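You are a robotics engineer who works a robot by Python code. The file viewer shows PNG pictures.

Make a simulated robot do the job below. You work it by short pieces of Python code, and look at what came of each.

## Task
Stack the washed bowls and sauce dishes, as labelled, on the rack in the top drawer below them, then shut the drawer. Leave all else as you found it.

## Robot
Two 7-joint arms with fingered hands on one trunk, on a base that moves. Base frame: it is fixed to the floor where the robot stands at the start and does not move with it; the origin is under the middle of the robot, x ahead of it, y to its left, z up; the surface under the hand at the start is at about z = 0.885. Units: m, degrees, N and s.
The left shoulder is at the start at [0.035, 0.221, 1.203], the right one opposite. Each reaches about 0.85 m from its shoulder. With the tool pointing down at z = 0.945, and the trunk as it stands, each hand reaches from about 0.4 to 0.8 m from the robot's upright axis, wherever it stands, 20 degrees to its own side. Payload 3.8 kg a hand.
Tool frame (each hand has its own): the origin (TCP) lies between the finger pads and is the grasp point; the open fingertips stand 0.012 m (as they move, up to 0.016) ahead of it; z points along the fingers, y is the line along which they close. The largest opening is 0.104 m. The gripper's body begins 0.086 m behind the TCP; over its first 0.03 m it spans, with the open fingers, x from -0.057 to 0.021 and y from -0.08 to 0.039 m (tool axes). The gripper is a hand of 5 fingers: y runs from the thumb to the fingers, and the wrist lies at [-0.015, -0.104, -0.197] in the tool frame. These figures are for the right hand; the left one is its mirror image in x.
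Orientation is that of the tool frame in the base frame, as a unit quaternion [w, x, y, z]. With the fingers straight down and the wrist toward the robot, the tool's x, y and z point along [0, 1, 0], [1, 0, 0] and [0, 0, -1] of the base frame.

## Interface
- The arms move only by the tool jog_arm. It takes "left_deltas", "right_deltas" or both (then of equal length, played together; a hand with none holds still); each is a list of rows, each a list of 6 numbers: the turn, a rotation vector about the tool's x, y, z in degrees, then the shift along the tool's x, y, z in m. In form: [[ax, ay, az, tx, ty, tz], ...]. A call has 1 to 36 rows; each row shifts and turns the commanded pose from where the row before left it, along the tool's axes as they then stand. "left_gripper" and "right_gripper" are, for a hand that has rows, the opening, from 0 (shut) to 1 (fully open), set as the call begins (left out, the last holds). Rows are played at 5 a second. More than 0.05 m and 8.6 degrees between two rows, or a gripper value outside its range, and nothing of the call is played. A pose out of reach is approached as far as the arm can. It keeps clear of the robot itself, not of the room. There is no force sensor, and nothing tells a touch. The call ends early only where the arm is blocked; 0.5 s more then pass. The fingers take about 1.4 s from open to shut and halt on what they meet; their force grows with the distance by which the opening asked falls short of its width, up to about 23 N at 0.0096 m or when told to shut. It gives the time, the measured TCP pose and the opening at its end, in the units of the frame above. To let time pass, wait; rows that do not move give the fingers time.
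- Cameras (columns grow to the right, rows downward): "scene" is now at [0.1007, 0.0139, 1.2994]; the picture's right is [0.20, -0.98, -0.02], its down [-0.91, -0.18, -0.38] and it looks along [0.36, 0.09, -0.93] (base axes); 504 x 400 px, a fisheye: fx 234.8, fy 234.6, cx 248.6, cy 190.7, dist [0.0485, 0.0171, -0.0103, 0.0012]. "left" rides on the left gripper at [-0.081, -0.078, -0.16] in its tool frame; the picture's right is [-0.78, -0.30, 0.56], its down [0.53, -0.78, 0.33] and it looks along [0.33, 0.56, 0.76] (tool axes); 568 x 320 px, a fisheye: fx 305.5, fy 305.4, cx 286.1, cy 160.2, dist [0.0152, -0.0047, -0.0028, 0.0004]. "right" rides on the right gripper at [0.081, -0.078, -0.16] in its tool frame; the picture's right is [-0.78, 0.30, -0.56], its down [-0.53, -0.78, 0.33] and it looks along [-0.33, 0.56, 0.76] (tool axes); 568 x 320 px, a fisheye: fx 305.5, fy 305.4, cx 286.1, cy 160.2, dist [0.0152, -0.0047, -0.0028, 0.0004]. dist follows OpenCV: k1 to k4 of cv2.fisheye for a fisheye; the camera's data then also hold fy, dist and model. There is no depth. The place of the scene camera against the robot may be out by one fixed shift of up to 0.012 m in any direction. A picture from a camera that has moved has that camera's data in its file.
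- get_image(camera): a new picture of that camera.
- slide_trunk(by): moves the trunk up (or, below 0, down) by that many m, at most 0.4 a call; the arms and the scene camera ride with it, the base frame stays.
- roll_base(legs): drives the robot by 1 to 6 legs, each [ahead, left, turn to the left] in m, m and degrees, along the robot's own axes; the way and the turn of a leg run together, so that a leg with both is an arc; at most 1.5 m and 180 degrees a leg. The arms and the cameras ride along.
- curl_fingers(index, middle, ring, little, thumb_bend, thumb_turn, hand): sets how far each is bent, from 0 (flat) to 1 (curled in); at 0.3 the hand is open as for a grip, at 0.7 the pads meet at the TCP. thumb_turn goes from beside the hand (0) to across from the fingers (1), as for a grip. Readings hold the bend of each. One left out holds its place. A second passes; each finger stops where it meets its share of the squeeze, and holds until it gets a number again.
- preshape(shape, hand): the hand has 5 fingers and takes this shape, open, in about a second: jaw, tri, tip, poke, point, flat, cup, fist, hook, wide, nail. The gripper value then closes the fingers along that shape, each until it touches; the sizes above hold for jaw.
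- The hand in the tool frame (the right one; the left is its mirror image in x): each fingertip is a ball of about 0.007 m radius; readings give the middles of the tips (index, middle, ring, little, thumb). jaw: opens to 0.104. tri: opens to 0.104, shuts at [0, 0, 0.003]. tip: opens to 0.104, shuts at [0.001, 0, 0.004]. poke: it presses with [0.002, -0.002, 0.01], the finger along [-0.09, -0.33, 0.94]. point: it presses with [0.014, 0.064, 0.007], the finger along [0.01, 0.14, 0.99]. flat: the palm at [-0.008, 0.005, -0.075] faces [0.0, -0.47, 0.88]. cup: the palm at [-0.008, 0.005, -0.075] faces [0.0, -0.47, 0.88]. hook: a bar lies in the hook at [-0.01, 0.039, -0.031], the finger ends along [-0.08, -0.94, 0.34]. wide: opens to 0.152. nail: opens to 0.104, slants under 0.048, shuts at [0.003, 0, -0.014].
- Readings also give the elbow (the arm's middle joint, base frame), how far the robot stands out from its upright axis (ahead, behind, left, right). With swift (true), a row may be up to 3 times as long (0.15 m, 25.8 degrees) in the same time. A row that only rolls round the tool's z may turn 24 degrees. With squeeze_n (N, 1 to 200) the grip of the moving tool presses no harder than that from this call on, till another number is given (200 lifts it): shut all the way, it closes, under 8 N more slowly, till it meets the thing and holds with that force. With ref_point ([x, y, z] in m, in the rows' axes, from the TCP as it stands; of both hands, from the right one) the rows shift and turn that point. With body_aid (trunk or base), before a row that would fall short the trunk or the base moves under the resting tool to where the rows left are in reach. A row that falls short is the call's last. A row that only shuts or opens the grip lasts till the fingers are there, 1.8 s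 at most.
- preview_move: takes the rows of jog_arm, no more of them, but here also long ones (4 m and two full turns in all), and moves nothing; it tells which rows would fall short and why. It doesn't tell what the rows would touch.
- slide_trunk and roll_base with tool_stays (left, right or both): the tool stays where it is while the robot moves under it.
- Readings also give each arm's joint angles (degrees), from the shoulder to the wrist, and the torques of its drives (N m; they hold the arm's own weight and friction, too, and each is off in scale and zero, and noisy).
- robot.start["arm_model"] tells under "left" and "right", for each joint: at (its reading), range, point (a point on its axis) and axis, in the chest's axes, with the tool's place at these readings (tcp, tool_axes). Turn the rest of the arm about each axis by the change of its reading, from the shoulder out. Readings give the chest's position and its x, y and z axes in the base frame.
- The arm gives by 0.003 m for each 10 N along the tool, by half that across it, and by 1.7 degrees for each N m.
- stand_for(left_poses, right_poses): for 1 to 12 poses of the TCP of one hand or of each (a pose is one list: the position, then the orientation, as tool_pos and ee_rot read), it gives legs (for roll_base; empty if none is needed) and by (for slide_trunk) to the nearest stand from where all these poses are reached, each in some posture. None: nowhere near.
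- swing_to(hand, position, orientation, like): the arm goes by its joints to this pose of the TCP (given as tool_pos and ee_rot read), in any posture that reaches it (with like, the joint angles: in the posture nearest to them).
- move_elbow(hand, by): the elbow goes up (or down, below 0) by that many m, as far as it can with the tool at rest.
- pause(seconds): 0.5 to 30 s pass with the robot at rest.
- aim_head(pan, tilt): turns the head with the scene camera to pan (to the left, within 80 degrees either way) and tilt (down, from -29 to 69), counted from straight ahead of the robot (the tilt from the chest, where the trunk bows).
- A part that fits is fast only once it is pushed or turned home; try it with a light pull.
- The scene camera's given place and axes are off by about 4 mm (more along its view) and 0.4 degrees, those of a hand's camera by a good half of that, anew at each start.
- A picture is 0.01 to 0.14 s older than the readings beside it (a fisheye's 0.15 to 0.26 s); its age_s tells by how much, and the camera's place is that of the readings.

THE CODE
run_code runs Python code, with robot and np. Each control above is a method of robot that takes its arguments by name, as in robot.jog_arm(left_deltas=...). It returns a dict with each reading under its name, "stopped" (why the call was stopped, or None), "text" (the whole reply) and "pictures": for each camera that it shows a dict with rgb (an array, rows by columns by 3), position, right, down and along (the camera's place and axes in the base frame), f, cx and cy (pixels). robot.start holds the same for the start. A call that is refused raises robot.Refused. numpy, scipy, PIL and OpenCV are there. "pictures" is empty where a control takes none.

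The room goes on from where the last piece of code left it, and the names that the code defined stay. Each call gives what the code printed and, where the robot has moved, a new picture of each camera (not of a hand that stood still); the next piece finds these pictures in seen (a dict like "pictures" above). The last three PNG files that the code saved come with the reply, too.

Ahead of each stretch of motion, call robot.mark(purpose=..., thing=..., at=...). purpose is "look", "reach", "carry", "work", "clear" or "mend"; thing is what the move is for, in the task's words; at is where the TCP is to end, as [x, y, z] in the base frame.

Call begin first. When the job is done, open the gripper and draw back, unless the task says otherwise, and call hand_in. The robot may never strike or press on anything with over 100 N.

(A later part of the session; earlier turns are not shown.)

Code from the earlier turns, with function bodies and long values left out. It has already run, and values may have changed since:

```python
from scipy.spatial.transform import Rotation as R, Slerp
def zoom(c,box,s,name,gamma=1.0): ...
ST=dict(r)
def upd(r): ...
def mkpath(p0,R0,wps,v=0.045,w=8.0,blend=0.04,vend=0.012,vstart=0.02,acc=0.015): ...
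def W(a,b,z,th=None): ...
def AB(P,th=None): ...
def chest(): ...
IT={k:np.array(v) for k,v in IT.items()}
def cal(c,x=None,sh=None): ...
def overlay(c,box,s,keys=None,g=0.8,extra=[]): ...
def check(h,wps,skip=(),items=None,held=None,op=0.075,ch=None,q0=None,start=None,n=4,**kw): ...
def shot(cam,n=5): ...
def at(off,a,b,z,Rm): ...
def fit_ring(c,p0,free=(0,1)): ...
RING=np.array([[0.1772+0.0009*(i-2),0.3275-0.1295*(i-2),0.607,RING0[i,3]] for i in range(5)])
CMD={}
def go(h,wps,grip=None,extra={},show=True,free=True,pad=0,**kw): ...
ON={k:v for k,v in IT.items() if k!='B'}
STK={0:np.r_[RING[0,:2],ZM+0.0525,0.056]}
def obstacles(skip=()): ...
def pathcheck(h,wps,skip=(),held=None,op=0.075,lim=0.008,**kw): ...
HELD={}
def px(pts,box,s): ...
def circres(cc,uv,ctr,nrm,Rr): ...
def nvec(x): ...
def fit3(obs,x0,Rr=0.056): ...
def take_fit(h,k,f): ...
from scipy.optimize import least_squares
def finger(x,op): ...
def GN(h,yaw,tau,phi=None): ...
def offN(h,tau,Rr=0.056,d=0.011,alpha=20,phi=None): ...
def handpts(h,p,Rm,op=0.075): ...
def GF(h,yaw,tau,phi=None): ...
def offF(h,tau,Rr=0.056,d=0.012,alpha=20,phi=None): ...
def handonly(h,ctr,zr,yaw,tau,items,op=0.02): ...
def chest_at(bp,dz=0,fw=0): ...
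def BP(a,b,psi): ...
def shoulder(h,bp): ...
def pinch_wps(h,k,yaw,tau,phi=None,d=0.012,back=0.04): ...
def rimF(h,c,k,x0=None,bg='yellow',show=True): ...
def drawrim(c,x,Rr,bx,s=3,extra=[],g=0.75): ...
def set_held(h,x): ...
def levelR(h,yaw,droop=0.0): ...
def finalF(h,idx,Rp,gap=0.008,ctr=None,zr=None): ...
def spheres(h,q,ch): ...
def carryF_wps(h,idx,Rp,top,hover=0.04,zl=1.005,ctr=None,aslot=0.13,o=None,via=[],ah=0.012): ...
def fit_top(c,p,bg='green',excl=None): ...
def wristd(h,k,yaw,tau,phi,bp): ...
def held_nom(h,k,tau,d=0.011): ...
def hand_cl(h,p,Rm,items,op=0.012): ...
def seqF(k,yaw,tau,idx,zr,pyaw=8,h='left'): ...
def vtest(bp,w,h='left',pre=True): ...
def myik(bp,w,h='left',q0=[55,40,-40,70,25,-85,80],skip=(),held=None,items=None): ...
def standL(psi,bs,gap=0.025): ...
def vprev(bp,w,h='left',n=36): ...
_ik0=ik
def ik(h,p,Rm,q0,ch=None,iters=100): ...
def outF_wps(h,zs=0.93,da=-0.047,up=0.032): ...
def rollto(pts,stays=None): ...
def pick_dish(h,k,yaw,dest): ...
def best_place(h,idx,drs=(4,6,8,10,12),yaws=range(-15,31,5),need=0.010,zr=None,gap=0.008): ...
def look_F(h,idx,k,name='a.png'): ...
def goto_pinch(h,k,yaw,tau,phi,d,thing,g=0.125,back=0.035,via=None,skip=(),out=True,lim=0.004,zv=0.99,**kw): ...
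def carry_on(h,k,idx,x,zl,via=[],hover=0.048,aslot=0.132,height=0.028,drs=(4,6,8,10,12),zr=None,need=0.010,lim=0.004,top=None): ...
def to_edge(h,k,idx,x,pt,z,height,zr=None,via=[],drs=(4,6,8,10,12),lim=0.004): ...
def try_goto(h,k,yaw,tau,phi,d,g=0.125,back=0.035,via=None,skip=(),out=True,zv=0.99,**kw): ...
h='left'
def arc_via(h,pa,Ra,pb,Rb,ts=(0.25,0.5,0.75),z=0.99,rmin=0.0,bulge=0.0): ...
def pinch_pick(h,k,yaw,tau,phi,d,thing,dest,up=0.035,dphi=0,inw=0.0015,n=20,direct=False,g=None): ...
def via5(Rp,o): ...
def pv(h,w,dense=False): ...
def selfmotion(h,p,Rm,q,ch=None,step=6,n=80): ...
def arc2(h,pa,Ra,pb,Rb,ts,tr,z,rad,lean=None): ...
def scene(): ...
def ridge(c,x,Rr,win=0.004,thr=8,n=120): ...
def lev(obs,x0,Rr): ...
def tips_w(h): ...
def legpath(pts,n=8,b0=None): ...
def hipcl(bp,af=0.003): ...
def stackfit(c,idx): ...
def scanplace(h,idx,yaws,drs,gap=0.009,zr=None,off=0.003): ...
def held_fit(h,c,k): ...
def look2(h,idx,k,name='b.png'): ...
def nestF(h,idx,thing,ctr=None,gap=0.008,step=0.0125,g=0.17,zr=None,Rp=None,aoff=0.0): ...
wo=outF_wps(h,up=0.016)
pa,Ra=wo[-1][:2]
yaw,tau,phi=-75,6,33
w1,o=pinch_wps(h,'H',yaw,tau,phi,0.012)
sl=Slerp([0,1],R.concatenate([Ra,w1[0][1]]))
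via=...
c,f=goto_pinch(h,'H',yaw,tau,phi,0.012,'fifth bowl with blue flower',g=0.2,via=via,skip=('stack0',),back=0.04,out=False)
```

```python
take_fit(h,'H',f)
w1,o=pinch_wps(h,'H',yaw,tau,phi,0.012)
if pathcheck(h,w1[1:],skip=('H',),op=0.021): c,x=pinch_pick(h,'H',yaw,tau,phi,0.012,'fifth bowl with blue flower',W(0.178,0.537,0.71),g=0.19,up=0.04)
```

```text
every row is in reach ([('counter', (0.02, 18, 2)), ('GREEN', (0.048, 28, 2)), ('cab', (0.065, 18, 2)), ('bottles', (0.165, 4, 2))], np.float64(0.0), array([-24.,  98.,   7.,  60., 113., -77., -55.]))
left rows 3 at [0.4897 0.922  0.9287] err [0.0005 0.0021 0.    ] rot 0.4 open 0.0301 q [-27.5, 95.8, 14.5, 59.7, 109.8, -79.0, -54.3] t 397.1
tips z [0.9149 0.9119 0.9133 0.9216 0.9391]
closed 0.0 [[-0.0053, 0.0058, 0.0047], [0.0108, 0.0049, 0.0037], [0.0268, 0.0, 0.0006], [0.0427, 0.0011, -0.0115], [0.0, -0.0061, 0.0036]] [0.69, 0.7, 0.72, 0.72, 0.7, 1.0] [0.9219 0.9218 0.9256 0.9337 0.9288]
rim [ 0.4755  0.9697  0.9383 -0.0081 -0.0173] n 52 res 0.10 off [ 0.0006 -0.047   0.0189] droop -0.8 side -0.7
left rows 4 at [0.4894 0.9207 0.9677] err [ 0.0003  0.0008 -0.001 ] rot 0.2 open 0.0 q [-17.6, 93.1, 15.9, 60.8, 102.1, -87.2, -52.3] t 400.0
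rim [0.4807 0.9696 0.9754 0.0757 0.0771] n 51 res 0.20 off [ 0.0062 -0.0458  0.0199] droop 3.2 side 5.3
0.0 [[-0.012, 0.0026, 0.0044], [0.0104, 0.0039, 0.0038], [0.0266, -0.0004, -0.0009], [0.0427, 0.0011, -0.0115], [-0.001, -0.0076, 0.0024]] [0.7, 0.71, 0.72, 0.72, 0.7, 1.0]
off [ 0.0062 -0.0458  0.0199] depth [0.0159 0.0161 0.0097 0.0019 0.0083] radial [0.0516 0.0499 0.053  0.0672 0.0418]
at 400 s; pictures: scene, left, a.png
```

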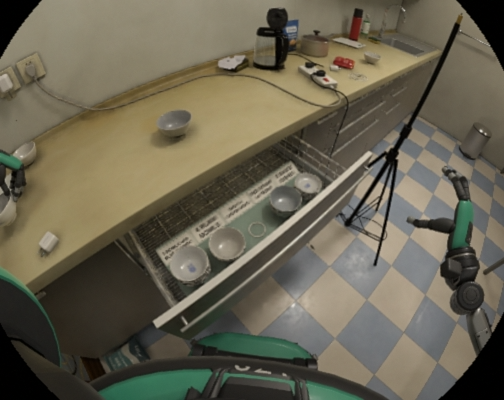

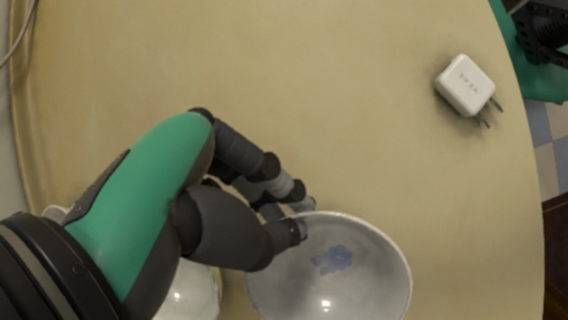

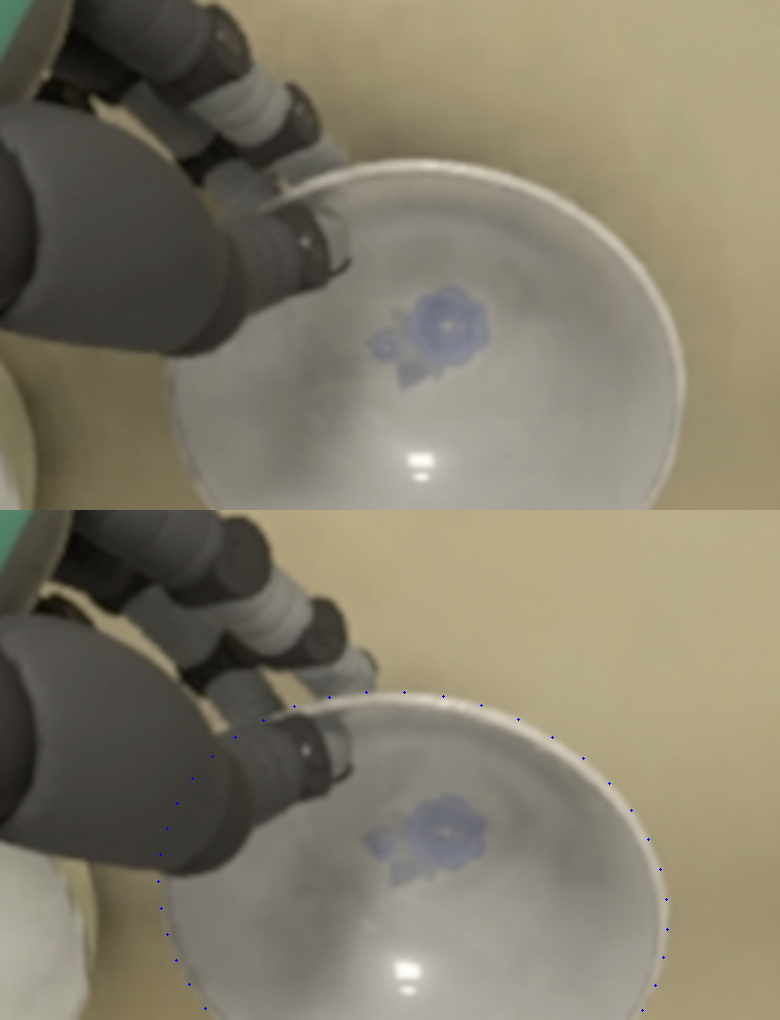

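```python
set_held(h,x); o=HELD[h][1]
scanplace(h,0,(-105,-90,-75),(1,3,5),off=0)
Rp=levelR(h,-90,2)
w=[(at(o,0.38,0.80,0.982,Rp),Rp),(at(o,0.215,0.615,0.965,Rp),Rp),(at(o,0.172,0.598,0.89,Rp),Rp),(at(o,0.176,0.597,0.757,Rp),Rp,0.035)]
t=pv(h,w+[(finalF(h,0,Rp,0.009)[0],Rp)],True); print(t)
ok=pathcheck(h,w,held=(o,0.056,0.0525),op=0.008,lim=0.004)
if ok and t.startswith('every') and go(h,w):
    c,x2=look2(h,0,'H')
```

```text
1 0.7177 -105:0.014s111 -90:0.014s110 -75:0.013s15
3 0.7160 -105:0.015s110 -90:0.014s110 -75:0.014s15
5 0.7142 -105:0.015s110 -90:0.014s110 -75:0.014s15
left hand would fall short: row 16, 17, 18, 19 (row 16: joint 1, 2 at its end (1 is at the shoulder); short by 0.012 m and 0.0 degrees; another postur
left hand would fall short: row 4 (row 4: joint 1, 2 at its end (1 is at the shoulder); short by 0.048 m and 0.0 degrees; another posture of the arm reaches the last pose; with body_aid the robot looks for a place from which the rows are in reach) ([('stack0', (0.009, 54, 17)), ('counter', (0.031, 54, 9)), ('railL', (0.043, 45, 17)), ('frontrail', (0.057, 48, 17))], np.float64(0.0002), array([ 26.,  37., -43., 102.,  41., -89.,  -1.]))
at 400 s; pictures: scene
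```

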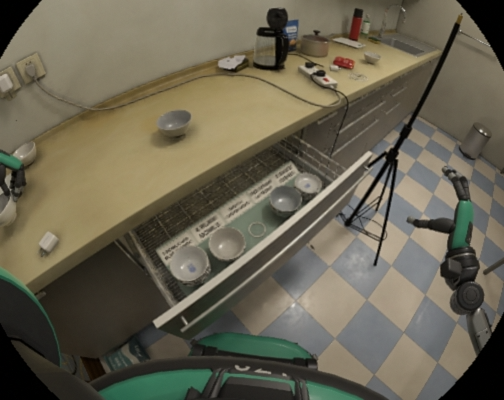

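```python
Ra=CMD[h][1]
for v1,R1 in (((0.34,0.84,0.982),Rp),((0.30,0.82,0.982),Rp),((0.34,0.88,0.975),Ra),((0.30,0.86,0.975),Ra),((0.27,0.78,0.975),Ra),((0.38,0.80,0.975),Ra),((0.36,0.8,0.975),levelR(h,-105,2))):
    w=[(at(o,*v1,R1),R1),(at(o,0.21,0.63,0.962,Rp),Rp),(at(o,0.172,0.598,0.89,Rp),Rp),(at(o,0.176,0.597,0.757,Rp),Rp,0.035)]
    print(v1,pv(h,w+[(finalF(h,0,Rp,0.009)[0],Rp)],True)[:90])
```

```text
(0.34, 0.84, 0.982) left hand would fall short: row 16, 17, 18, 19 (row 16: joint 1, 2 at its end (1 is at the
(0.3, 0.82, 0.982) left hand would fall short: row 16, 17, 18, 19 (row 16: joint 1, 2 at its end (1 is at the
(0.34, 0.88, 0.975) left hand would fall short: row 16, 17, 18, 19 (row 16: joint 1, 2 at its end (1 is at the
(0.3, 0.86, 0.975) left hand would fall short: row 16, 17, 18, 19 (row 16: joint 1, 2 at its end (1 is at the
(0.27, 0.78, 0.975) left hand would fall short: row 16, 17, 18, 19 (row 16: joint 1, 2 at its end (1 is at the
(0.38, 0.8, 0.975) every row is in reach
(0.36, 0.8, 0.975) left hand would fall short: row 16, 17, 18, 19 (row 16: joint 1, 2 at its end (1 is at the
at 400 s; pictures: scene
```

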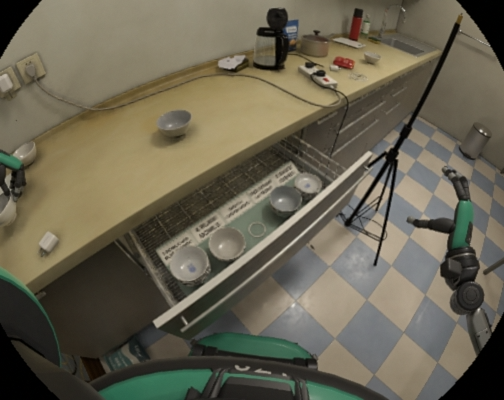

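```python
S=selfmotion(h,*CMD[h],ST[h+'_joint angles'])
for qq,el in S[::max(1,len(S)//12)]+S[-1:]: print('   ',qq.round(),el.round(3))
print(AB(np.array(ST['left_elbow'])))
for v1,R1 in (((0.40,0.80,0.975),Ra),((0.42,0.78,0.975),Ra),((0.40,0.80,0.97),levelR(h,-65,2)),((0.44,0.80,0.968),Ra),((0.38,0.76,0.968),Ra)):
    w=[(at(o,*v1,R1),R1),(at(o,0.21,0.63,0.955,Rp),Rp),(at(o,0.172,0.598,0.89,Rp),Rp),(at(o,0.176,0.597,0.757,Rp),Rp,0.035)]
    print(v1,pv(h,w+[(finalF(h,0,Rp,0.009)[0],Rp)],True)[:90])
```

```text
[-66.  91.  68.  61.  98. -89. -51.] [0.21  0.997 1.2  ]
    [-58.  91.  60.  61.  98. -89. -52.] [0.21  0.997 1.201]
    [-49.  91.  51.  61.  98. -89. -52.] [0.21  0.997 1.201]
    [-41.  91.  43.  61.  98. -89. -52.] [0.21  0.997 1.202]
    [-33.  91.  34.  61.  99. -89. -52.] [0.21  0.997 1.203]
    [-24.  92.  25.  61. 100. -88. -52.] [0.21  0.997 1.205]
    [-17.  93.  16.  61. 101. -88. -52.] [0.211 0.996 1.209]
    [-10.  94.   7.  61. 104. -86. -52.] [0.211 0.995 1.216]
    [ -8.  98.  -1.  61. 110. -83. -53.] [0.212 0.992 1.232]
    [-10. 103.  -7.  61. 118. -79. -55.] [0.213 0.985 1.251]
    [-13. 107. -11.  61. 126. -75. -57.] [0.215 0.975 1.269]
    [-16. 112. -16.  61. 135. -72. -60.] [0.217 0.962 1.285]
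    [-20. 116. -20.  61. 144. -69. -63.] [0.22  0.948 1.298]
    [-23. 121. -24.  61. 152. -67. -67.] [0.222 0.932 1.309]
    [-27. 125. -28.  61. 161. -66. -71.] [0.225 0.915 1.318]
    [-27. 125. -28.  61. 161. -66. -71.] [0.225 0.915 1.318]
[0.21361242 0.99522911 1.2139    ]
(0.4, 0.8, 0.975) left hand would fall short: row 16, 17, 18, 19 (row 16: joint 1, 2 at its end (1 is at the
(0.42, 0.78, 0.975) left hand would fall short: row 16, 17, 18, 19 (row 16: joint 1, 2 at its end (1 is at the
(0.4, 0.8, 0.97) every row is in reach
(0.44, 0.8, 0.968) left hand would fall short: row 16, 17, 18, 19 (row 16: joint 1, 2 at its end (1 is at the
(0.38, 0.76, 0.968) left hand would fall short: row 16, 17, 18, 19 (row 16: joint 1, 2 at its end (1 is at the
at 400 s; pictures: scene
```

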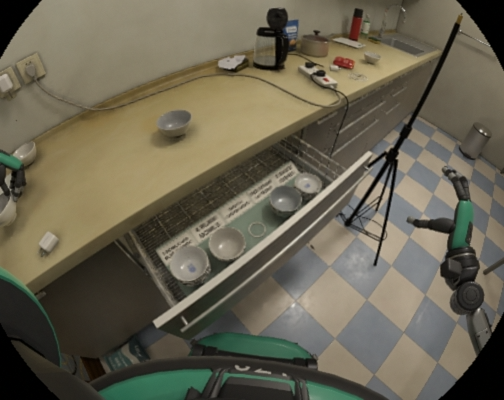

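```python
for py,y1 in ((-72,-72),(-72,-60),(-72,-50)):
    Rp=levelR(h,py,2); R1=levelR(h,y1,2); res=[]
    for v1 in ((0.38,0.84,0.975),(0.36,0.80,0.975),(0.38,0.80,0.975),(0.40,0.80,0.975),(0.42,0.80,0.975),(0.38,0.80,0.985),(0.33,0.82,0.975)):
        w=[(at(o,*v1,R1),R1),(at(o,0.21,0.63,0.96,Rp),Rp),(at(o,0.17,0.598,0.89,Rp),Rp),(at(o,0.174,0.597,0.757,Rp),Rp,0.035)]
        res.append(pv(h,w+[(finalF(h,0,Rp,0.009)[0],Rp)],True).startswith('every'))
    print(py,y1,res,hand_cl(h,finalF(h,0,Rp,0.009)[0],Rp,{'s1':STK[1]},0.022)[:2])
```

```text
-72 -72 [True, False, False, False, False, False, False] [(0.014, 's1', 5), (0.03, 'counter', 30)]
-72 -60 [True, False, True, False, False, False, False] [(0.014, 's1', 5), (0.03, 'counter', 30)]
-72 -50 [True, True, True, False, False, False, False] [(0.014, 's1', 5), (0.03, 'counter', 30)]
at 400 s; pictures: scene
```

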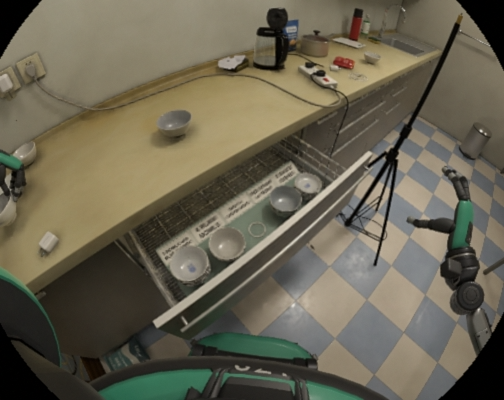

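```python
Rp=levelR(h,-80,2); q0=np.array(ST[h+'_joint angles'])
for v1 in ((0.44,0.915,0.975),(0.41,0.88,0.975),(0.38,0.84,0.975),(0.34,0.79,0.975),(0.30,0.74,0.975)):
    p=at(o,*v1,Rp); q=q0.copy()
    for pp,RR in mkpath(*CMD[h],[(p,Rp)]): q,e,_=_ik0(h,pp,RR,q,chest(),100)
    S=selfmotion(h,p,Rp,q); zs=[e_[2] for _,e_ in S]; i=int(np.argmin(zs))
    S2=selfmotion(h,p,Rp,np.array([-20,93,16,q[3],100,-87,q[6]])); j=int(np.argmin([e_[2] for _,e_ in S2]))
    print(v1,q.round(),'lowest',S[i][0].round(),S[i][1].round(3),'|',S2[j][0].round(),S2[j][1].round(3))
```

```text
(0.44, 0.915, 0.975) [ -13.   73.   32.   87.   75. -100.  -43.] lowest [   8.   59.   29.   87.   56. -113.  -50.] [0.184 0.974 1.062] | [   7.   59.   29.   87.   56. -113.  -49.] [0.184 0.976 1.064]
(0.41, 0.88, 0.975) [ -13.   72.   31.   96.   75. -101.  -35.] lowest [   4.   59.   27.   96.   61. -113.  -40.] [0.179 0.982 1.062] | [   6.   57.   27.   96.   58. -115.  -42.] [0.178 0.974 1.053]
(0.38, 0.84, 0.975) [-12.  74.  27. 103.  78. -99. -26.] lowest [   7.   57.   23.  103.   61. -115.  -32.] [0.178 0.971 1.05 ] | [   6.   57.   23.  103.   61. -114.  -32.] [0.178 0.973 1.052]
(0.34, 0.79, 0.975) [ -8.  81.  16. 110.  83. -93. -14.] lowest [   9.   58.   14.  110.   65. -113.  -20.] [0.185 0.965 1.055] | [  10.   58.   14.  110.   64. -114.  -20.] [0.185 0.964 1.053]
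(0.3, 0.74, 0.975) [-14. 107.   9. 115. 100. -71.  -4.] lowest [-62.  94.  64. 115.  90. -83.  -3.] [0.219 0.983 1.207] | [-63.  94.  66. 115.  90. -84.  -3.] [0.219 0.983 1.207]
at 400 s; pictures: none, as the robot has not moved
```

```python
R1=levelR(h,-74,2); w0=[(at(o,0.40,0.868,0.975,R1),R1)]
w=[(at(o,0.21,0.63,0.96,Rp),Rp),(at(o,0.171,0.598,0.89,Rp),Rp),(at(o,0.175,0.597,0.757,Rp),Rp,0.035)]
if check(h,w0+w,items=obstacles(),held=(o,0.056,0.0525),op=0.008,start=CMD[h])[0][0][1][0]>0.004 and go(h,w0,vend=0.04):
    t=pv(h,w+[(finalF(h,0,Rp,0.009)[0],Rp)],True); print(t)
    if not t.startswith('every'):
        upd(robot.move_elbow(hand=h,by=-0.06)); print(ST[h+'_joint angles'],AB(np.array(ST['left_elbow'])))
        t=pv(h,w+[(finalF(h,0,Rp,0.009)[0],Rp)],True); print(t)
    if t.startswith('every') and pathcheck(h,w,held=(o,0.056,0.0525),op=0.008,lim=0.004) and go(h,w,vstart=0.035):
        c,x2=look2(h,0,'H')
```

```text
left rows 5 at [0.4078 0.8213 0.9644] err [ 0.0004  0.0022 -0.0015] rot 0.4 open 0.0 q [-16.8, 74.9, 30.8, 96.3, 77.9, -97.0, -27.6] t 401.5
every row is in reach
every row is in reach ([('stack0', (0.009, 54, 14)), ('counter', (0.026, 54, 6)), ('railL', (0.043, 45, 14)), ('frontrail', (0.056, 48, 14))], np.float64(0.0001), array([ 26.,  38., -42., 101.,  41., -88.,   8.]))
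left rows 14 at [0.1778 0.5473 0.7491] err [ 0.0005 -0.0003  0.0012] rot 0.3 open 0.0 q [34.9, 43.3, -54.2, 100.6, 48.2, -83.1, 13.0] t 405.2
rim [ 0.1705  0.5959  0.7619 -0.1485 -0.0359] n 26 res 0.09 droop -0.6 side -8.8
off [ 0.0009 -0.0479  0.0169] depth [0.0171 0.0188 0.0148 0.0095 0.0095] radial [0.0516 0.0509 0.0535 0.0698 0.0425]
0.0 [[-0.0048, 0.0046, 0.004], [0.0104, 0.0039, 0.0038], [0.0264, -0.0017, -0.0003], [0.0427, 0.0011, -0.0115], [-0.0006, -0.0071, 0.0018]]
at 405 s; pictures: scene, left, b.png
```

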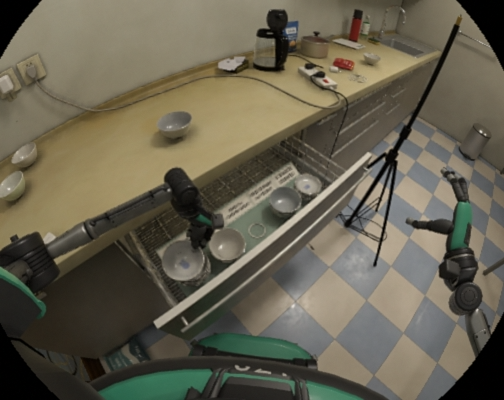

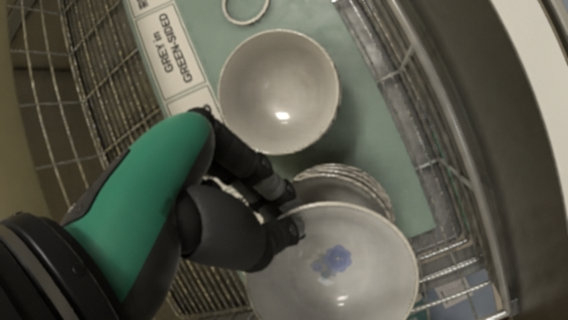

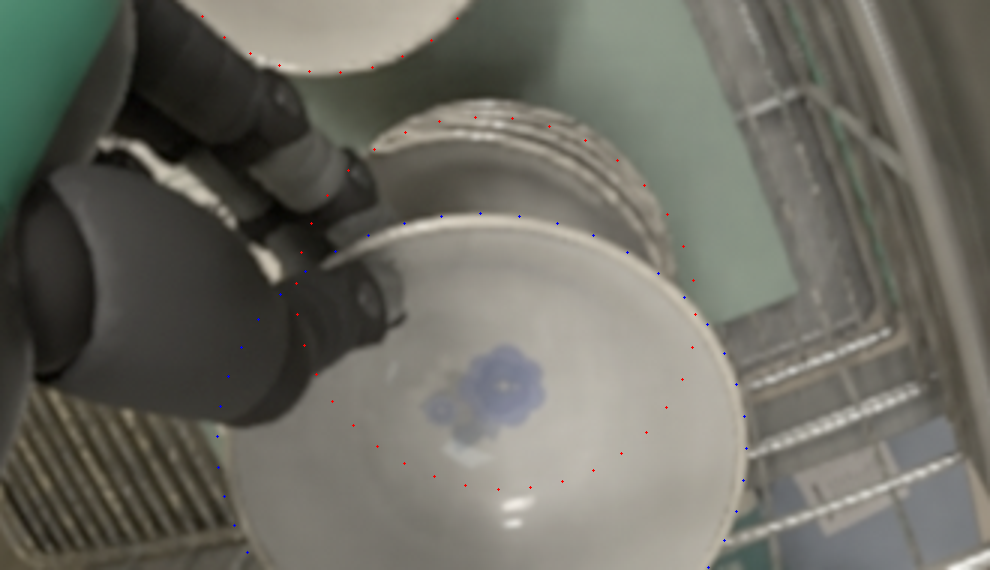

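```python
print(AB(cal(c)['position']).round(3))
ex=[np.array([0.176,0.587,z_,0.056]) for z_ in (0.658,0.6935)]
overlay(c,(270,150,420,240),7,keys=[],extra=ex,g=0.75).save('a.png')
print(fit_top(c,STK[1]))
s2=scene(); drawrim(s2,x2,0.056,(145,215,265,305),s=8,extra=[STK[0],STK[1],RING[2]],g=0.7).save('b.png')
```

```text
[0.103 0.509 0.924]
top [ 0.1768  0.4542  0.6707 -0.044  -0.0023] 74 res 0.08 tilt 2.5
[ 0.1767973   0.45423421  0.67070525 -0.04400694 -0.00230136]
at 405 s; pictures: a.png, b.png
```

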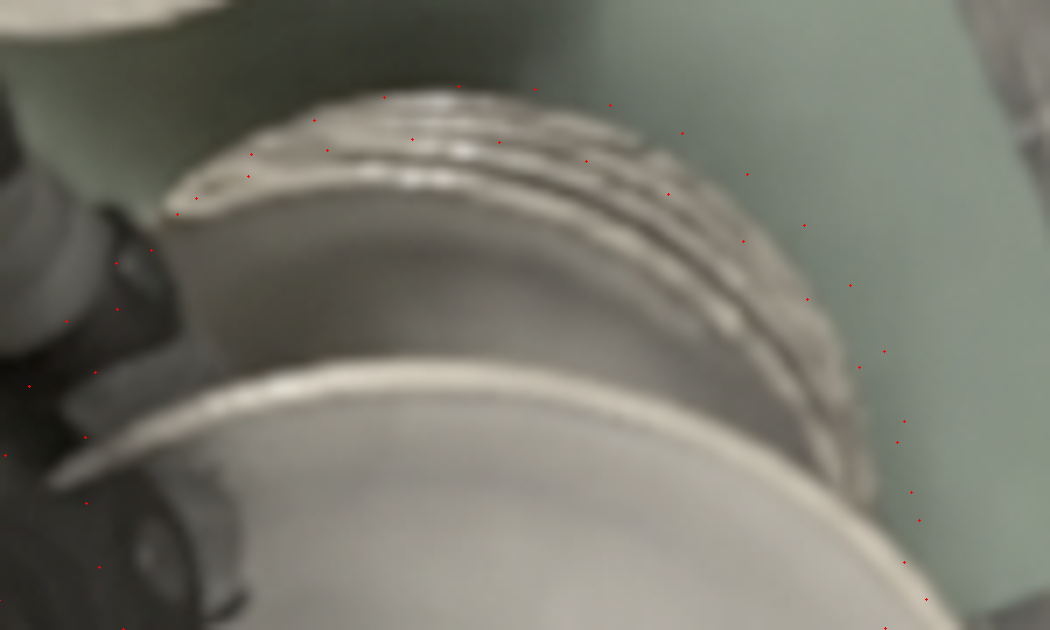

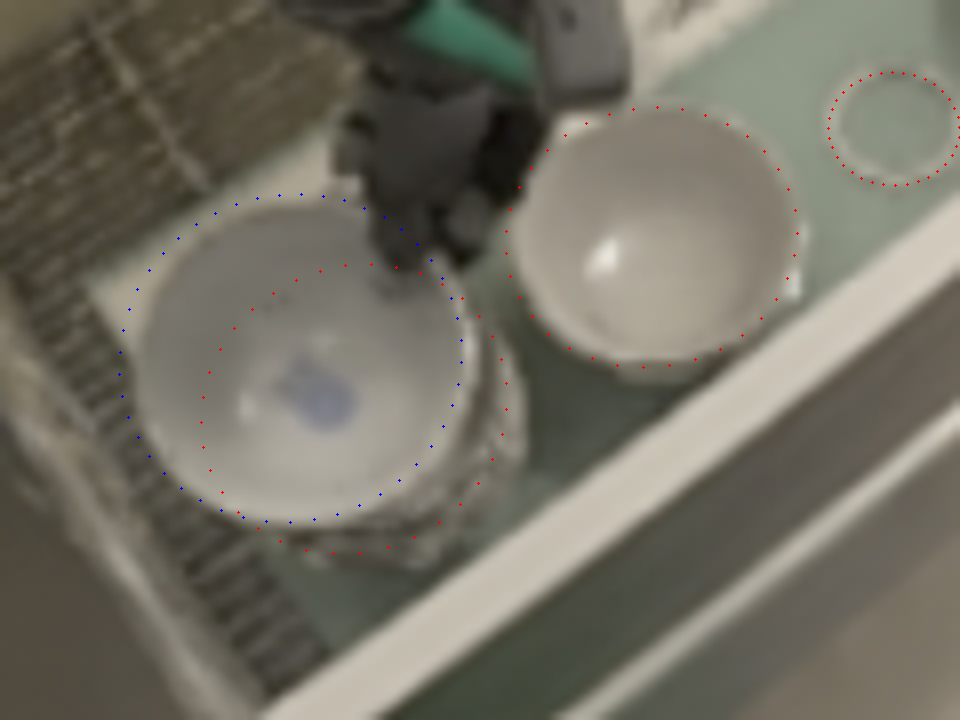

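```python
uvt=px([(200,205),(270,182),(370,172),(440,180),(520,198),(615,240),(680,280),(735,322),(785,400),(828,480)],(270,150),7)
for z_ in (0.690,0.6935,0.697):
    s_=least_squares(lambda x:circres(cal(c),uvt,W(x[0],x[1],z_),np.array([0,0,1.]),0.0547),STK[0][:2],x_scale=0.002); print(z_,s_.x.round(4),np.abs(s_.fun).mean().round(2))
uvh=ridge(c,x2,0.056,win=0.003,thr=4); res=circres(cal(c),uvh,W(*x2[:3]),nvec(x2[3:]),0.0547); uvh=uvh[np.abs(res)<1.0]; print(len(uvh),uvh.min(0),uvh.max(0))
s3=dict(s2); fr=fit_ring(s3,RING[2]); print(fr); s3['position']=s3['position']+W(*(RING[2][:2]-fr[0][:2]),0)
uvs=px([(140,380),(160,290),(220,225),(300,200),(455,290),(472,350),(455,430),(400,495),(310,525),(220,505),(165,455)],(145,215),8)
print(fit3([(c,uvh,1),(s3,uvs,0.7)],x2,0.0547)); print(fit3([(c,uvh,1)],x2,0.0547)); print(fit3([(s3,uvs,1)],x2,0.0547))
zoom(c,(230,190,430,320),5,'a.png',0.7)
```

```text
0.69 [0.1842 0.5871] 0.37
0.6935 [0.1836 0.5866] 0.29
0.697 [0.1831 0.5861] 0.27
37 [243.55579135 203.13668928] [416.29524629 291.16787199]
(array([0.1797, 0.3249, 0.607 , 0.0285]), 34, 0.2)
(array([ 0.1705,  0.5959,  0.761 , -0.135 , -0.0109]), np.float64(0.36), array([0.0001, 0.0002, 0.0003, 0.0114, 0.0161]))
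(array([ 0.1705,  0.5959,  0.7617, -0.1383, -0.0286]), np.float64(0.13), array([0.0001, 0.0003, 0.0004, 0.0136, 0.0198]))
(array([ 0.1651,  0.5971,  0.7579, -0.2004,  0.0181]), np.float64(0.06), array([0.0029, 0.0005, 0.006 , 0.0556, 0.0617]))
at 405 s; pictures: a.png
```

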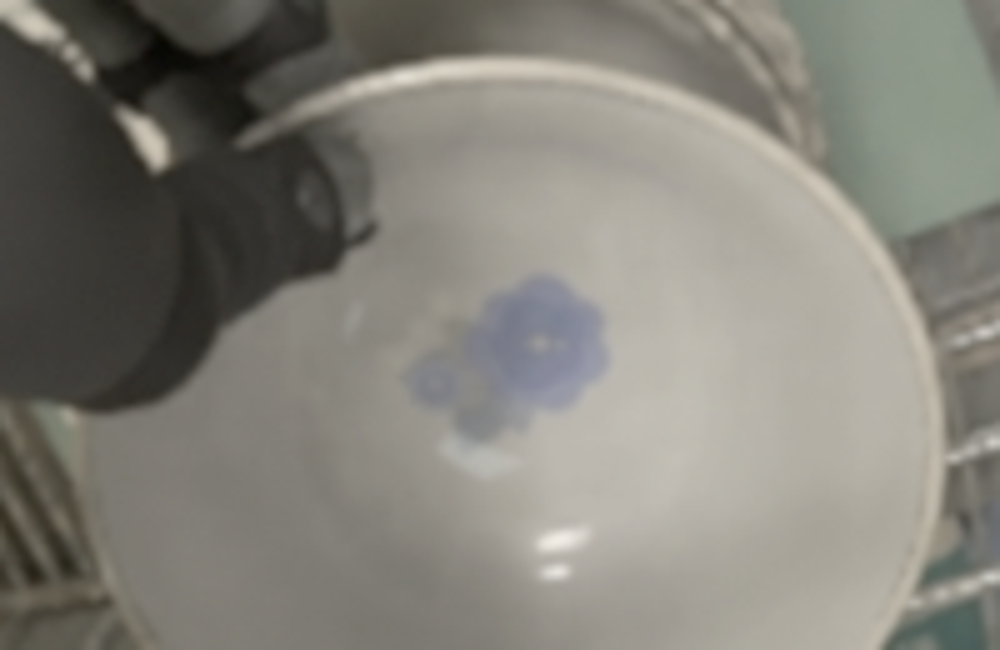

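```python
x2=np.array([0.1705,0.5959,0.761,-0.135,-0.015]); set_held(h,x2); STK[0][:2]=[0.181,0.587]
scanplace(h,0,(-105,-95,-85,-75),(1,3,5),off=0)
Rp=levelR(h,-90,3)
if hand_cl(h,finalF(h,0,Rp,0.009)[0],Rp,{'s1':STK[1]},0.022)[0][0]>0.008:
    ok=nestF(h,0,'fifth bowl with blue flower',ctr=np.array([0.181,0.5885]),gap=0.009,step=0.012,g=0.19,Rp=Rp)
```

```text
1 0.7204 -105:0.014s110 -95:0.015s111 -85:0.011co4 -75:0.003co1
3 0.7186 -105:0.014s110 -95:0.015s110 -85:0.012co4 -75:0.005co1
5 0.7169 -105:0.014s110 -95:0.015s110 -85:0.013co4 -75:0.006co1
rim z 0.7186, above seat 0.0131
every row is in reach ([('counter', (0.013, 4, 6)), ('stack1', (0.022, 19, 6)), ('cab', (0.061, 38, 4)), ('panel', (0.082, 0, 6))], np.float64(0.0001), array([ 27.,  36., -43.,  90.,  50., -79.,  -4.]))
left rows 7 at [0.1831 0.5388 0.7105] err [ 0.0004 -0.0002  0.0013] rot 0.4 open 0.0 q [33.6, 40.7, -52.9, 90.0, 55.4, -74.7, -0.2] t 407.1
dtorque [-0.9  0.4 -1.1 -0.3  0.2 -0.1  0. ] tips z [0.705  0.7039 0.7081 0.7139 0.7112]
left opening 0.0312 tips [[-0.0058, 0.0216, 0.0037], [0.0116, 0.023, 0.0038], [0.0273, 0.0216, 0.0002], [0.0435, 0.023, -0.0119], [-0.0002, -0.0223, 0.0029]] t 408.9
top [ 0.1806  0.5848  0.7129  0.0011 -0.0746] 46 res 0.15 tilt 4.3
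model [0.181  0.5885 0.7055 0.056 ]
off [ 0.0022 -0.041   0.0204] depth [ 0.0127  0.0158  0.0142  0.0064 -0.0072] radial [0.064  0.0649 0.069  0.0825 0.0247]
at 409 s; pictures: scene, left, a.png
```

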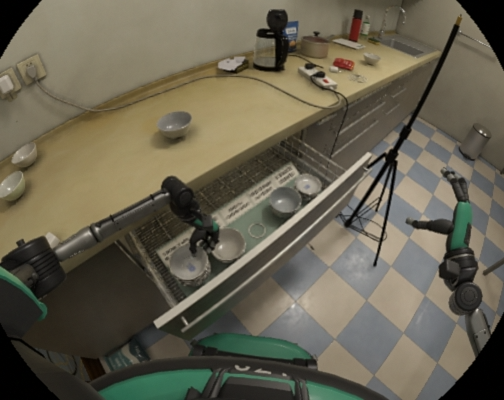

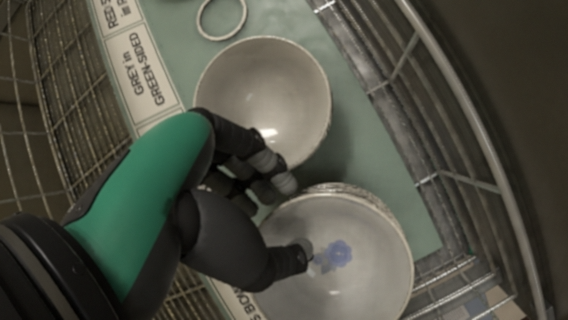

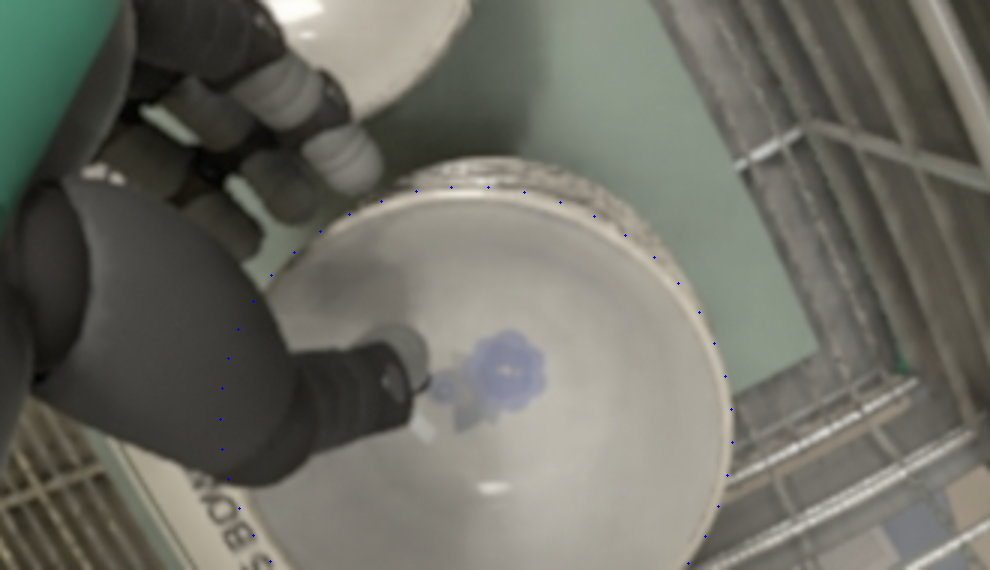

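```python
c=shot(h,6); s3=scene(); s3['position']=s3['position']+W(-0.0027,0.0041,0)
def top2(c,s3,p,Rr=0.056,bxs=None):
    x=np.r_[p[:3],0,0]
    for win in (0.004,0.0025,0.002):
        uvh=ridge(c,x,Rr,win=win,thr=3)
        s_=least_squares(lambda x:circres(cal(c),uvh,W(*x[:3]),nvec(x[3:]),Rr-0.0013),x,x_scale=[.002]*3+[.03]*2,loss='cauchy',f_scale=0.4); x=s_.x
    print('hand',x.round(4),len(uvh),'res %.2f'%np.median(np.abs(s_.fun)),'tilt %.1f'%np.degrees(np.arcsin(np.hypot(*x[3:])))); return x
uvt=px([(300,257),(350,224),(400,204),(470,194),(540,202),(600,225),(660,270),(700,325),(727,400),(725,480),(700,545)],(170,130),3)
x0=fit3([(c,uvt,1)],np.r_[STK[0][:3],0,0],0.0547); print(x0)
xt=top2(c,s3,x0[0])
drawrim(c,xt,0.056,(230,170,430,320),s=5).save('a.png'); drawrim(s3,xt,0.056,(145,215,265,305),s=8,extra=[STK[1],RING[2]],g=0.7).save('b.png')
```

```text
(array([ 0.18  ,  0.585 ,  0.716 , -0.0767, -0.1028]), np.float64(0.12), array([0.0003, 0.0002, 0.0023, 0.0721, 0.027 ]))
hand [ 0.1806  0.5848  0.7128 -0.0014 -0.0576] 54 res 0.14 tilt 3.3
at 409 s; pictures: a.png, b.png
```

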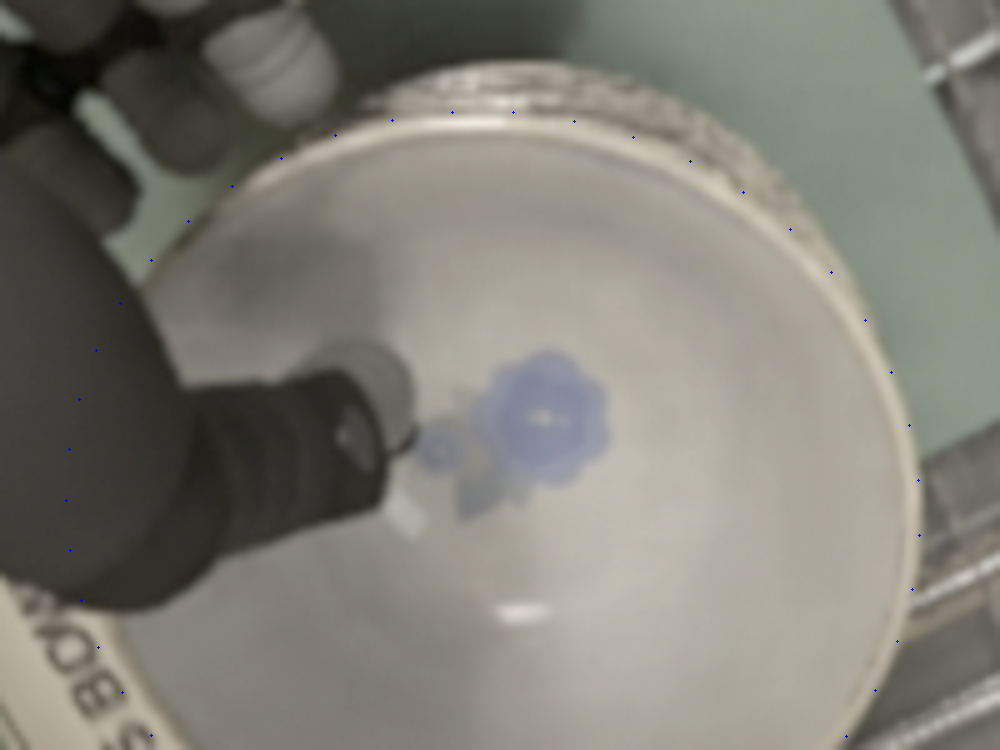

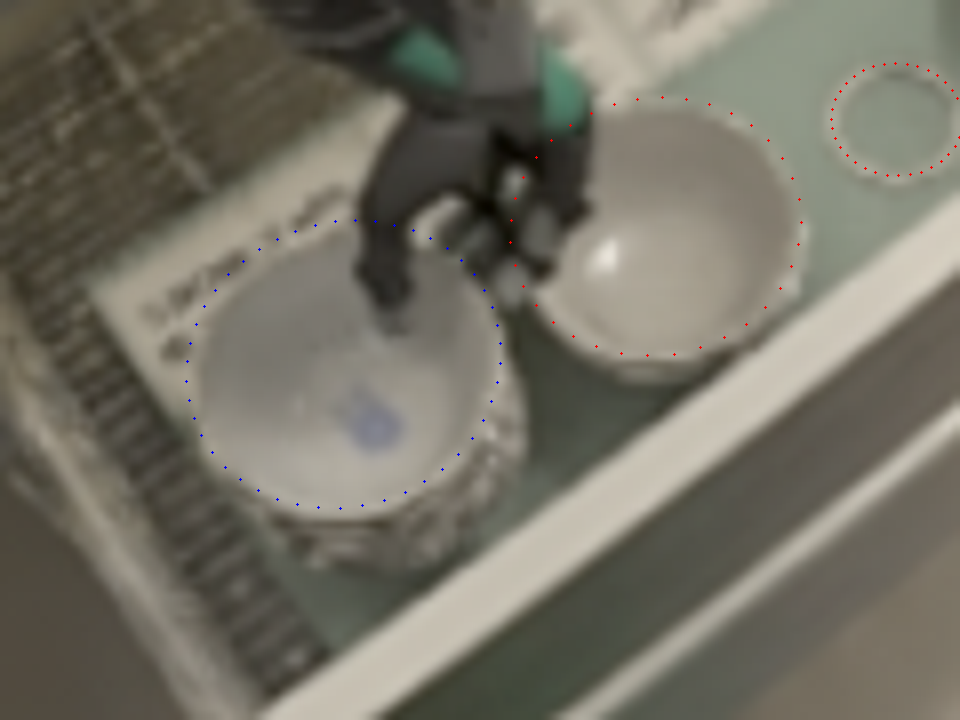

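```python
STK[0]=np.array([0.178,0.586,0.712,0.056]); IT['GREEN'][:2]=[0.636,0.969]
p0,Ra=CMD[h]; A0=AB(p0)
wo=[(p0+[0,0,0.035],Ra,0.02),(W(0.172,0.54,0.86),Ra)]
for yaw,tau in ((-100,2),(-115,2),(-130,4),(-145,6),(-160,8)):
    w1,o=pinch_wps(h,'GREEN',yaw,tau,33,0.012); sl=Slerp([0,1],R.concatenate([Ra,w1[0][1]]))
    via=[(W(0.215,0.56,0.955),sl(0.1)),(W(0.33,0.66,0.985),sl(0.3)),(W(*(AB(w1[0][0])[:2]-[0.05,0.05]),0.985),sl(0.9))]
    o_=offF(h,tau,0.056,0.012,20,35); Rp=GF(h,8,tau,26); pf=at(o_,0.17,0.329,0.66,Rp)
    print(yaw,tau,pv(h,wo+via+w1+[(w1[-1][0]+[0,0,0.04],w1[-1][1])],True)[:110], check(h,wo+via+w1,items=obstacles(('GREEN','stack0')),op=0.022,start=CMD[h]))
    print('      place',hand_cl(h,pf,Rp,{'s1':STK[1],'s3':STK[3]},0.022)[:3])
for tau in (2,12,20):
    o_=offF(h,tau,0.056,0.012,20,35)
    for ph in (24,26,28,30):
        print(tau,ph,[(py,hand_cl(h,at(o_,0.177-0.05*np.sin(np.radians(35-ph)),0.329,0.66,GF(h,py,tau,ph)),GF(h,py,tau,ph),{'s1':STK[1],'s3':STK[3]},0.022)[0]) for py in (0,5,10,15)])
```

```text
-100 2 left hand would fall short: row 18, 19, 20, 21 (row 18: the arm is stretched; short by 0.008 m and 0.0 degrees ([('counter', (0.018, 40, 0)), ('stack1', (0.032, 18, 0)), ('cab', (0.061, 38, 0)), ('I', (0.067, 28, 22))], np.float64(0.0437), array([  82.,   54.,  -13.,    8.,   25.,  -88., -106.]))
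      place [(0.017, 'counter', 4), (0.022, 'cab', 29), (0.027, 'label', 7)]
-115 2 left hand would fall short: row 19, 20, 21, 23 (row 19: the arm is stretched; short by 0.012 m and 0.0 degrees ([('counter', (0.018, 40, 0)), ('stack1', (0.032, 18, 0)), ('cab', (0.061, 38, 0)), ('I', (0.09, 28, 22))], np.float64(0.0298), array([  83.,   54.,  -12.,    5.,   23.,  -89., -121.]))
      place [(0.017, 'counter', 4), (0.022, 'cab', 29), (0.027, 'label', 7)]
-130 4 left hand would fall short: row 20, 21, 22 (row 20: the arm is stretched; short by 0.017 m and 1.0 degrees; no ([('counter', (0.018, 40, 0)), ('stack1', (0.032, 18, 0)), ('cab', (0.061, 38, 0)), ('panel', (0.094, 0, 0))], np.float64(0.0198), array([  83.,   55.,  -12.,    5.,   22.,  -91., -135.]))
      place [(0.018, 'counter', 4), (0.023, 'cab', 29), (0.027, 'label', 7)]
-145 6 left hand would fall short: row 21, 22 (row 21: the arm is stretched; short by 0.007 m and 0.0 degrees; the la ([('counter', (0.018, 40, 0)), ('stack1', (0.032, 18, 0)), ('cab', (0.061, 38, 0)), ('panel', (0.094, 0, 0))], np.float64(0.0096), array([  70.,   57.,   -8.,   18.,   26.,  -98., -145.]))
      place [(0.019, 'counter', 4), (0.023, 'cab', 29), (0.028, 'label', 7)]
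-160 8 every row is in reach ([('counter', (0.018, 40, 0)), ('stack1', (0.032, 18, 0)), ('cab', (0.061, 38, 0)), ('panel', (0.094, 0, 0))], np.float64(0.0002), array([  69.,   61.,  -25.,   19.,   41.,  -97., -157.]))
      place [(0.021, 'counter', 4), (0.024, 'cab', 29), (0.028, 'label', 7)]
2 24 [(0, (0.024, 'counter', 4)), (5, (0.026, 'counter', 4)), (10, (0.028, 'cab', 29)), (15, (0.022, 'counter', 0))]
2 26 [(0, (0.014, 'counter', 4)), (5, (0.016, 'counter', 4)), (10, (0.018, 'counter', 4)), (15, (0.014, 'counter', 0))]
2 28 [(0, (0.005, 'counter', 4)), (5, (0.007, 'counter', 4)), (10, (0.009, 'counter', 4)), (15, (0.006, 'counter', 0))]
2 30 [(0, (-0.005, 'counter', 4)), (5, (-0.003, 'counter', 4)), (10, (-0.0, 'counter', 4)), (15, (-0.002, 'counter', 0))]
12 24 [(0, (0.026, 'counter', 4)), (5, (0.029, 'cab', 29)), (10, (0.029, 'counter', 0)), (15, (0.022, 's1', 20))]
12 26 [(0, (0.017, 'counter', 4)), (5, (0.022, 'counter', 4)), (10, (0.02, 'counter', 0)), (15, (0.017, 'counter', 0))]
12 28 [(0, (0.008, 'counter', 4)), (5, (0.013, 'counter', 4)), (10, (0.012, 'counter', 0)), (15, (0.009, 'counter', 0))]
12 30 [(0, (-0.001, 'counter', 4)), (5, (0.004, 'counter', 4)), (10, (0.003, 'counter', 0)), (15, (0.001, 'counter', 0))]
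20 24 [(0, (0.028, 'cab', 29)), (5, (0.031, 'cab', 29)), (10, (0.028, 's1', 20)), (15, (0.02, 's1', 22))]
20 26 [(0, (0.021, 'counter', 4)), (5, (0.024, 'counter', 0)), (10, (0.023, 'counter', 0)), (15, (0.021, 's1', 22))]
20 28 [(0, (0.012, 'counter', 4)), (5, (0.015, 'counter', 0)), (10, (0.014, 'counter', 0)), (15, (0.013, 'counter', 0))]
20 30 [(0, (0.003, 'counter', 4)), (5, (0.007, 'counter', 0)), (10, (0.005, 'counter', 0)), (15, (0.005, 'counter', 0))]
at 409 s; pictures: scene
```

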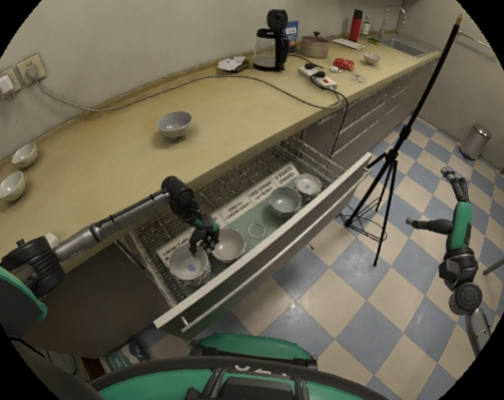

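```python
for yaw,tau in ((100,20),(115,20),(115,16),(130,16)):
    w1,o=pinch_wps(h,'GREEN',yaw,tau,33,0.0115)
    via=[(W(0.215,0.56,0.955),GF(h,-70,12,32)),(W(0.33,0.67,0.985),GF(h,-15,14,32)),(W(0.48,0.87,0.99),GF(h,60,18,33)),(W(*(AB(w1[0][0])[:2]-[0.03,0.04]),0.985),GF(h,yaw-12,tau,33))]
    print(yaw,tau,pv(h,wo+via+w1+[(w1[-1][0]+[0,0,0.04],w1[-1][1])],True)[:110], check(h,wo+via+w1,items=obstacles(('GREEN','stack0')),op=0.022,start=CMD[h]))
```

```text
100 20 every row is in reach ([('counter', (0.017, 23, 32)), ('bottles', (0.027, 37, 30)), ('stack1', (0.033, 18, 0)), ('cab', (0.061, 38, 0))], np.float64(0.0002), array([ 34.,  67.,  17.,  34.,  33., -81., 104.]))
115 20 every row is in reach ([('counter', (0.017, 23, 34)), ('stack1', (0.032, 18, 0)), ('bottles', (0.045, 37, 32)), ('cab', (0.061, 38, 0))], np.float64(0.0002), array([ 23.,  64.,  26.,  46.,  29., -88., 123.]))
115 16 every row is in reach ([('counter', (0.018, 40, 0)), ('stack1', (0.032, 18, 0)), ('bottles', (0.041, 37, 32)), ('cab', (0.061, 38, 0))], np.float64(0.0002), array([ 33.,  66.,  17.,  38.,  31., -87., 119.]))
130 16 every row is in reach ([('counter', (0.018, 40, 0)), ('stack1', (0.032, 18, 0)), ('bottles', (0.049, 0, 34)), ('cab', (0.061, 38, 0))], np.float64(0.0002), array([ 27.,  64.,  21.,  46.,  29., -94., 137.]))
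at 409 s; pictures: scene
```

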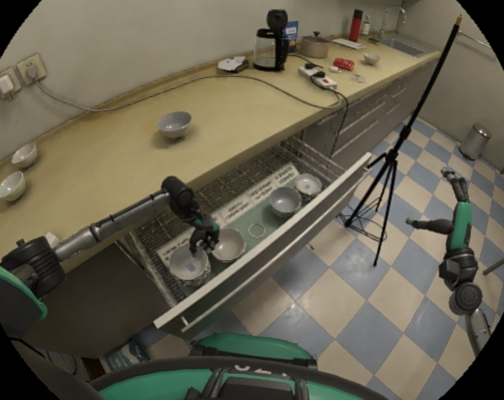

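```python
yaw,tau,phi=115,18,33
w1,o=pinch_wps(h,'GREEN',yaw,tau,phi,0.0115)
via=wo+[(W(0.215,0.56,0.955),GF(h,-70,12,32)),(W(0.33,0.67,0.985),GF(h,-15,14,32)),(W(0.48,0.87,0.99),GF(h,60,18,33)),(W(*(AB(w1[0][0])[:2]-[0.03,0.04]),0.985),GF(h,yaw-12,tau,33))]
c,f=goto_pinch(h,'GREEN',yaw,tau,phi,0.0115,'green-sided bowl',g=0.2,via=via,skip=('stack0',),back=0.04,out=False)
if c is not None: overlay(c,(0,0,568,320),2,keys=list(ON),g=0.75).save('a.png')
```

```text
every row is in reach ([('counter', (0.018, 23, 34)), ('stack1', (0.032, 18, 0)), ('bottles', (0.043, 37, 32)), ('cab', (0.061, 38, 0))], np.float64(0.0002), array([ 27.,  65.,  22.,  42.,  30., -88., 121.]))
every row is in reach ([('counter', (0.018, 40, 0)), ('GREEN', (0.019, 18, 31)), ('stack1', (0.032, 18, 0)), ('bottles', (0.04, 37, 32))], np.float64(0.0002), array([ 25.,  64.,  32.,  49.,  25., -95., 119.]))
left rows 33 at [0.6032 1.0257 0.9699] err [-0.001   0.0007  0.0003] rot 0.2 open 0.0317 q [-7.6, 104.2, -22.9, 49.6, 112.7, -64.0, 131.2] t 416.1
fit GREEN [0.6307 0.9659 0.9375 0.056 ] 21 0.24 map [0.636  0.969  0.9375 0.056 ] [0.6304 0.9661 0.9388 0.056 ] elbow [0.208 0.989 1.256]
at 416 s; pictures: scene, left, b.png, a.png
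```

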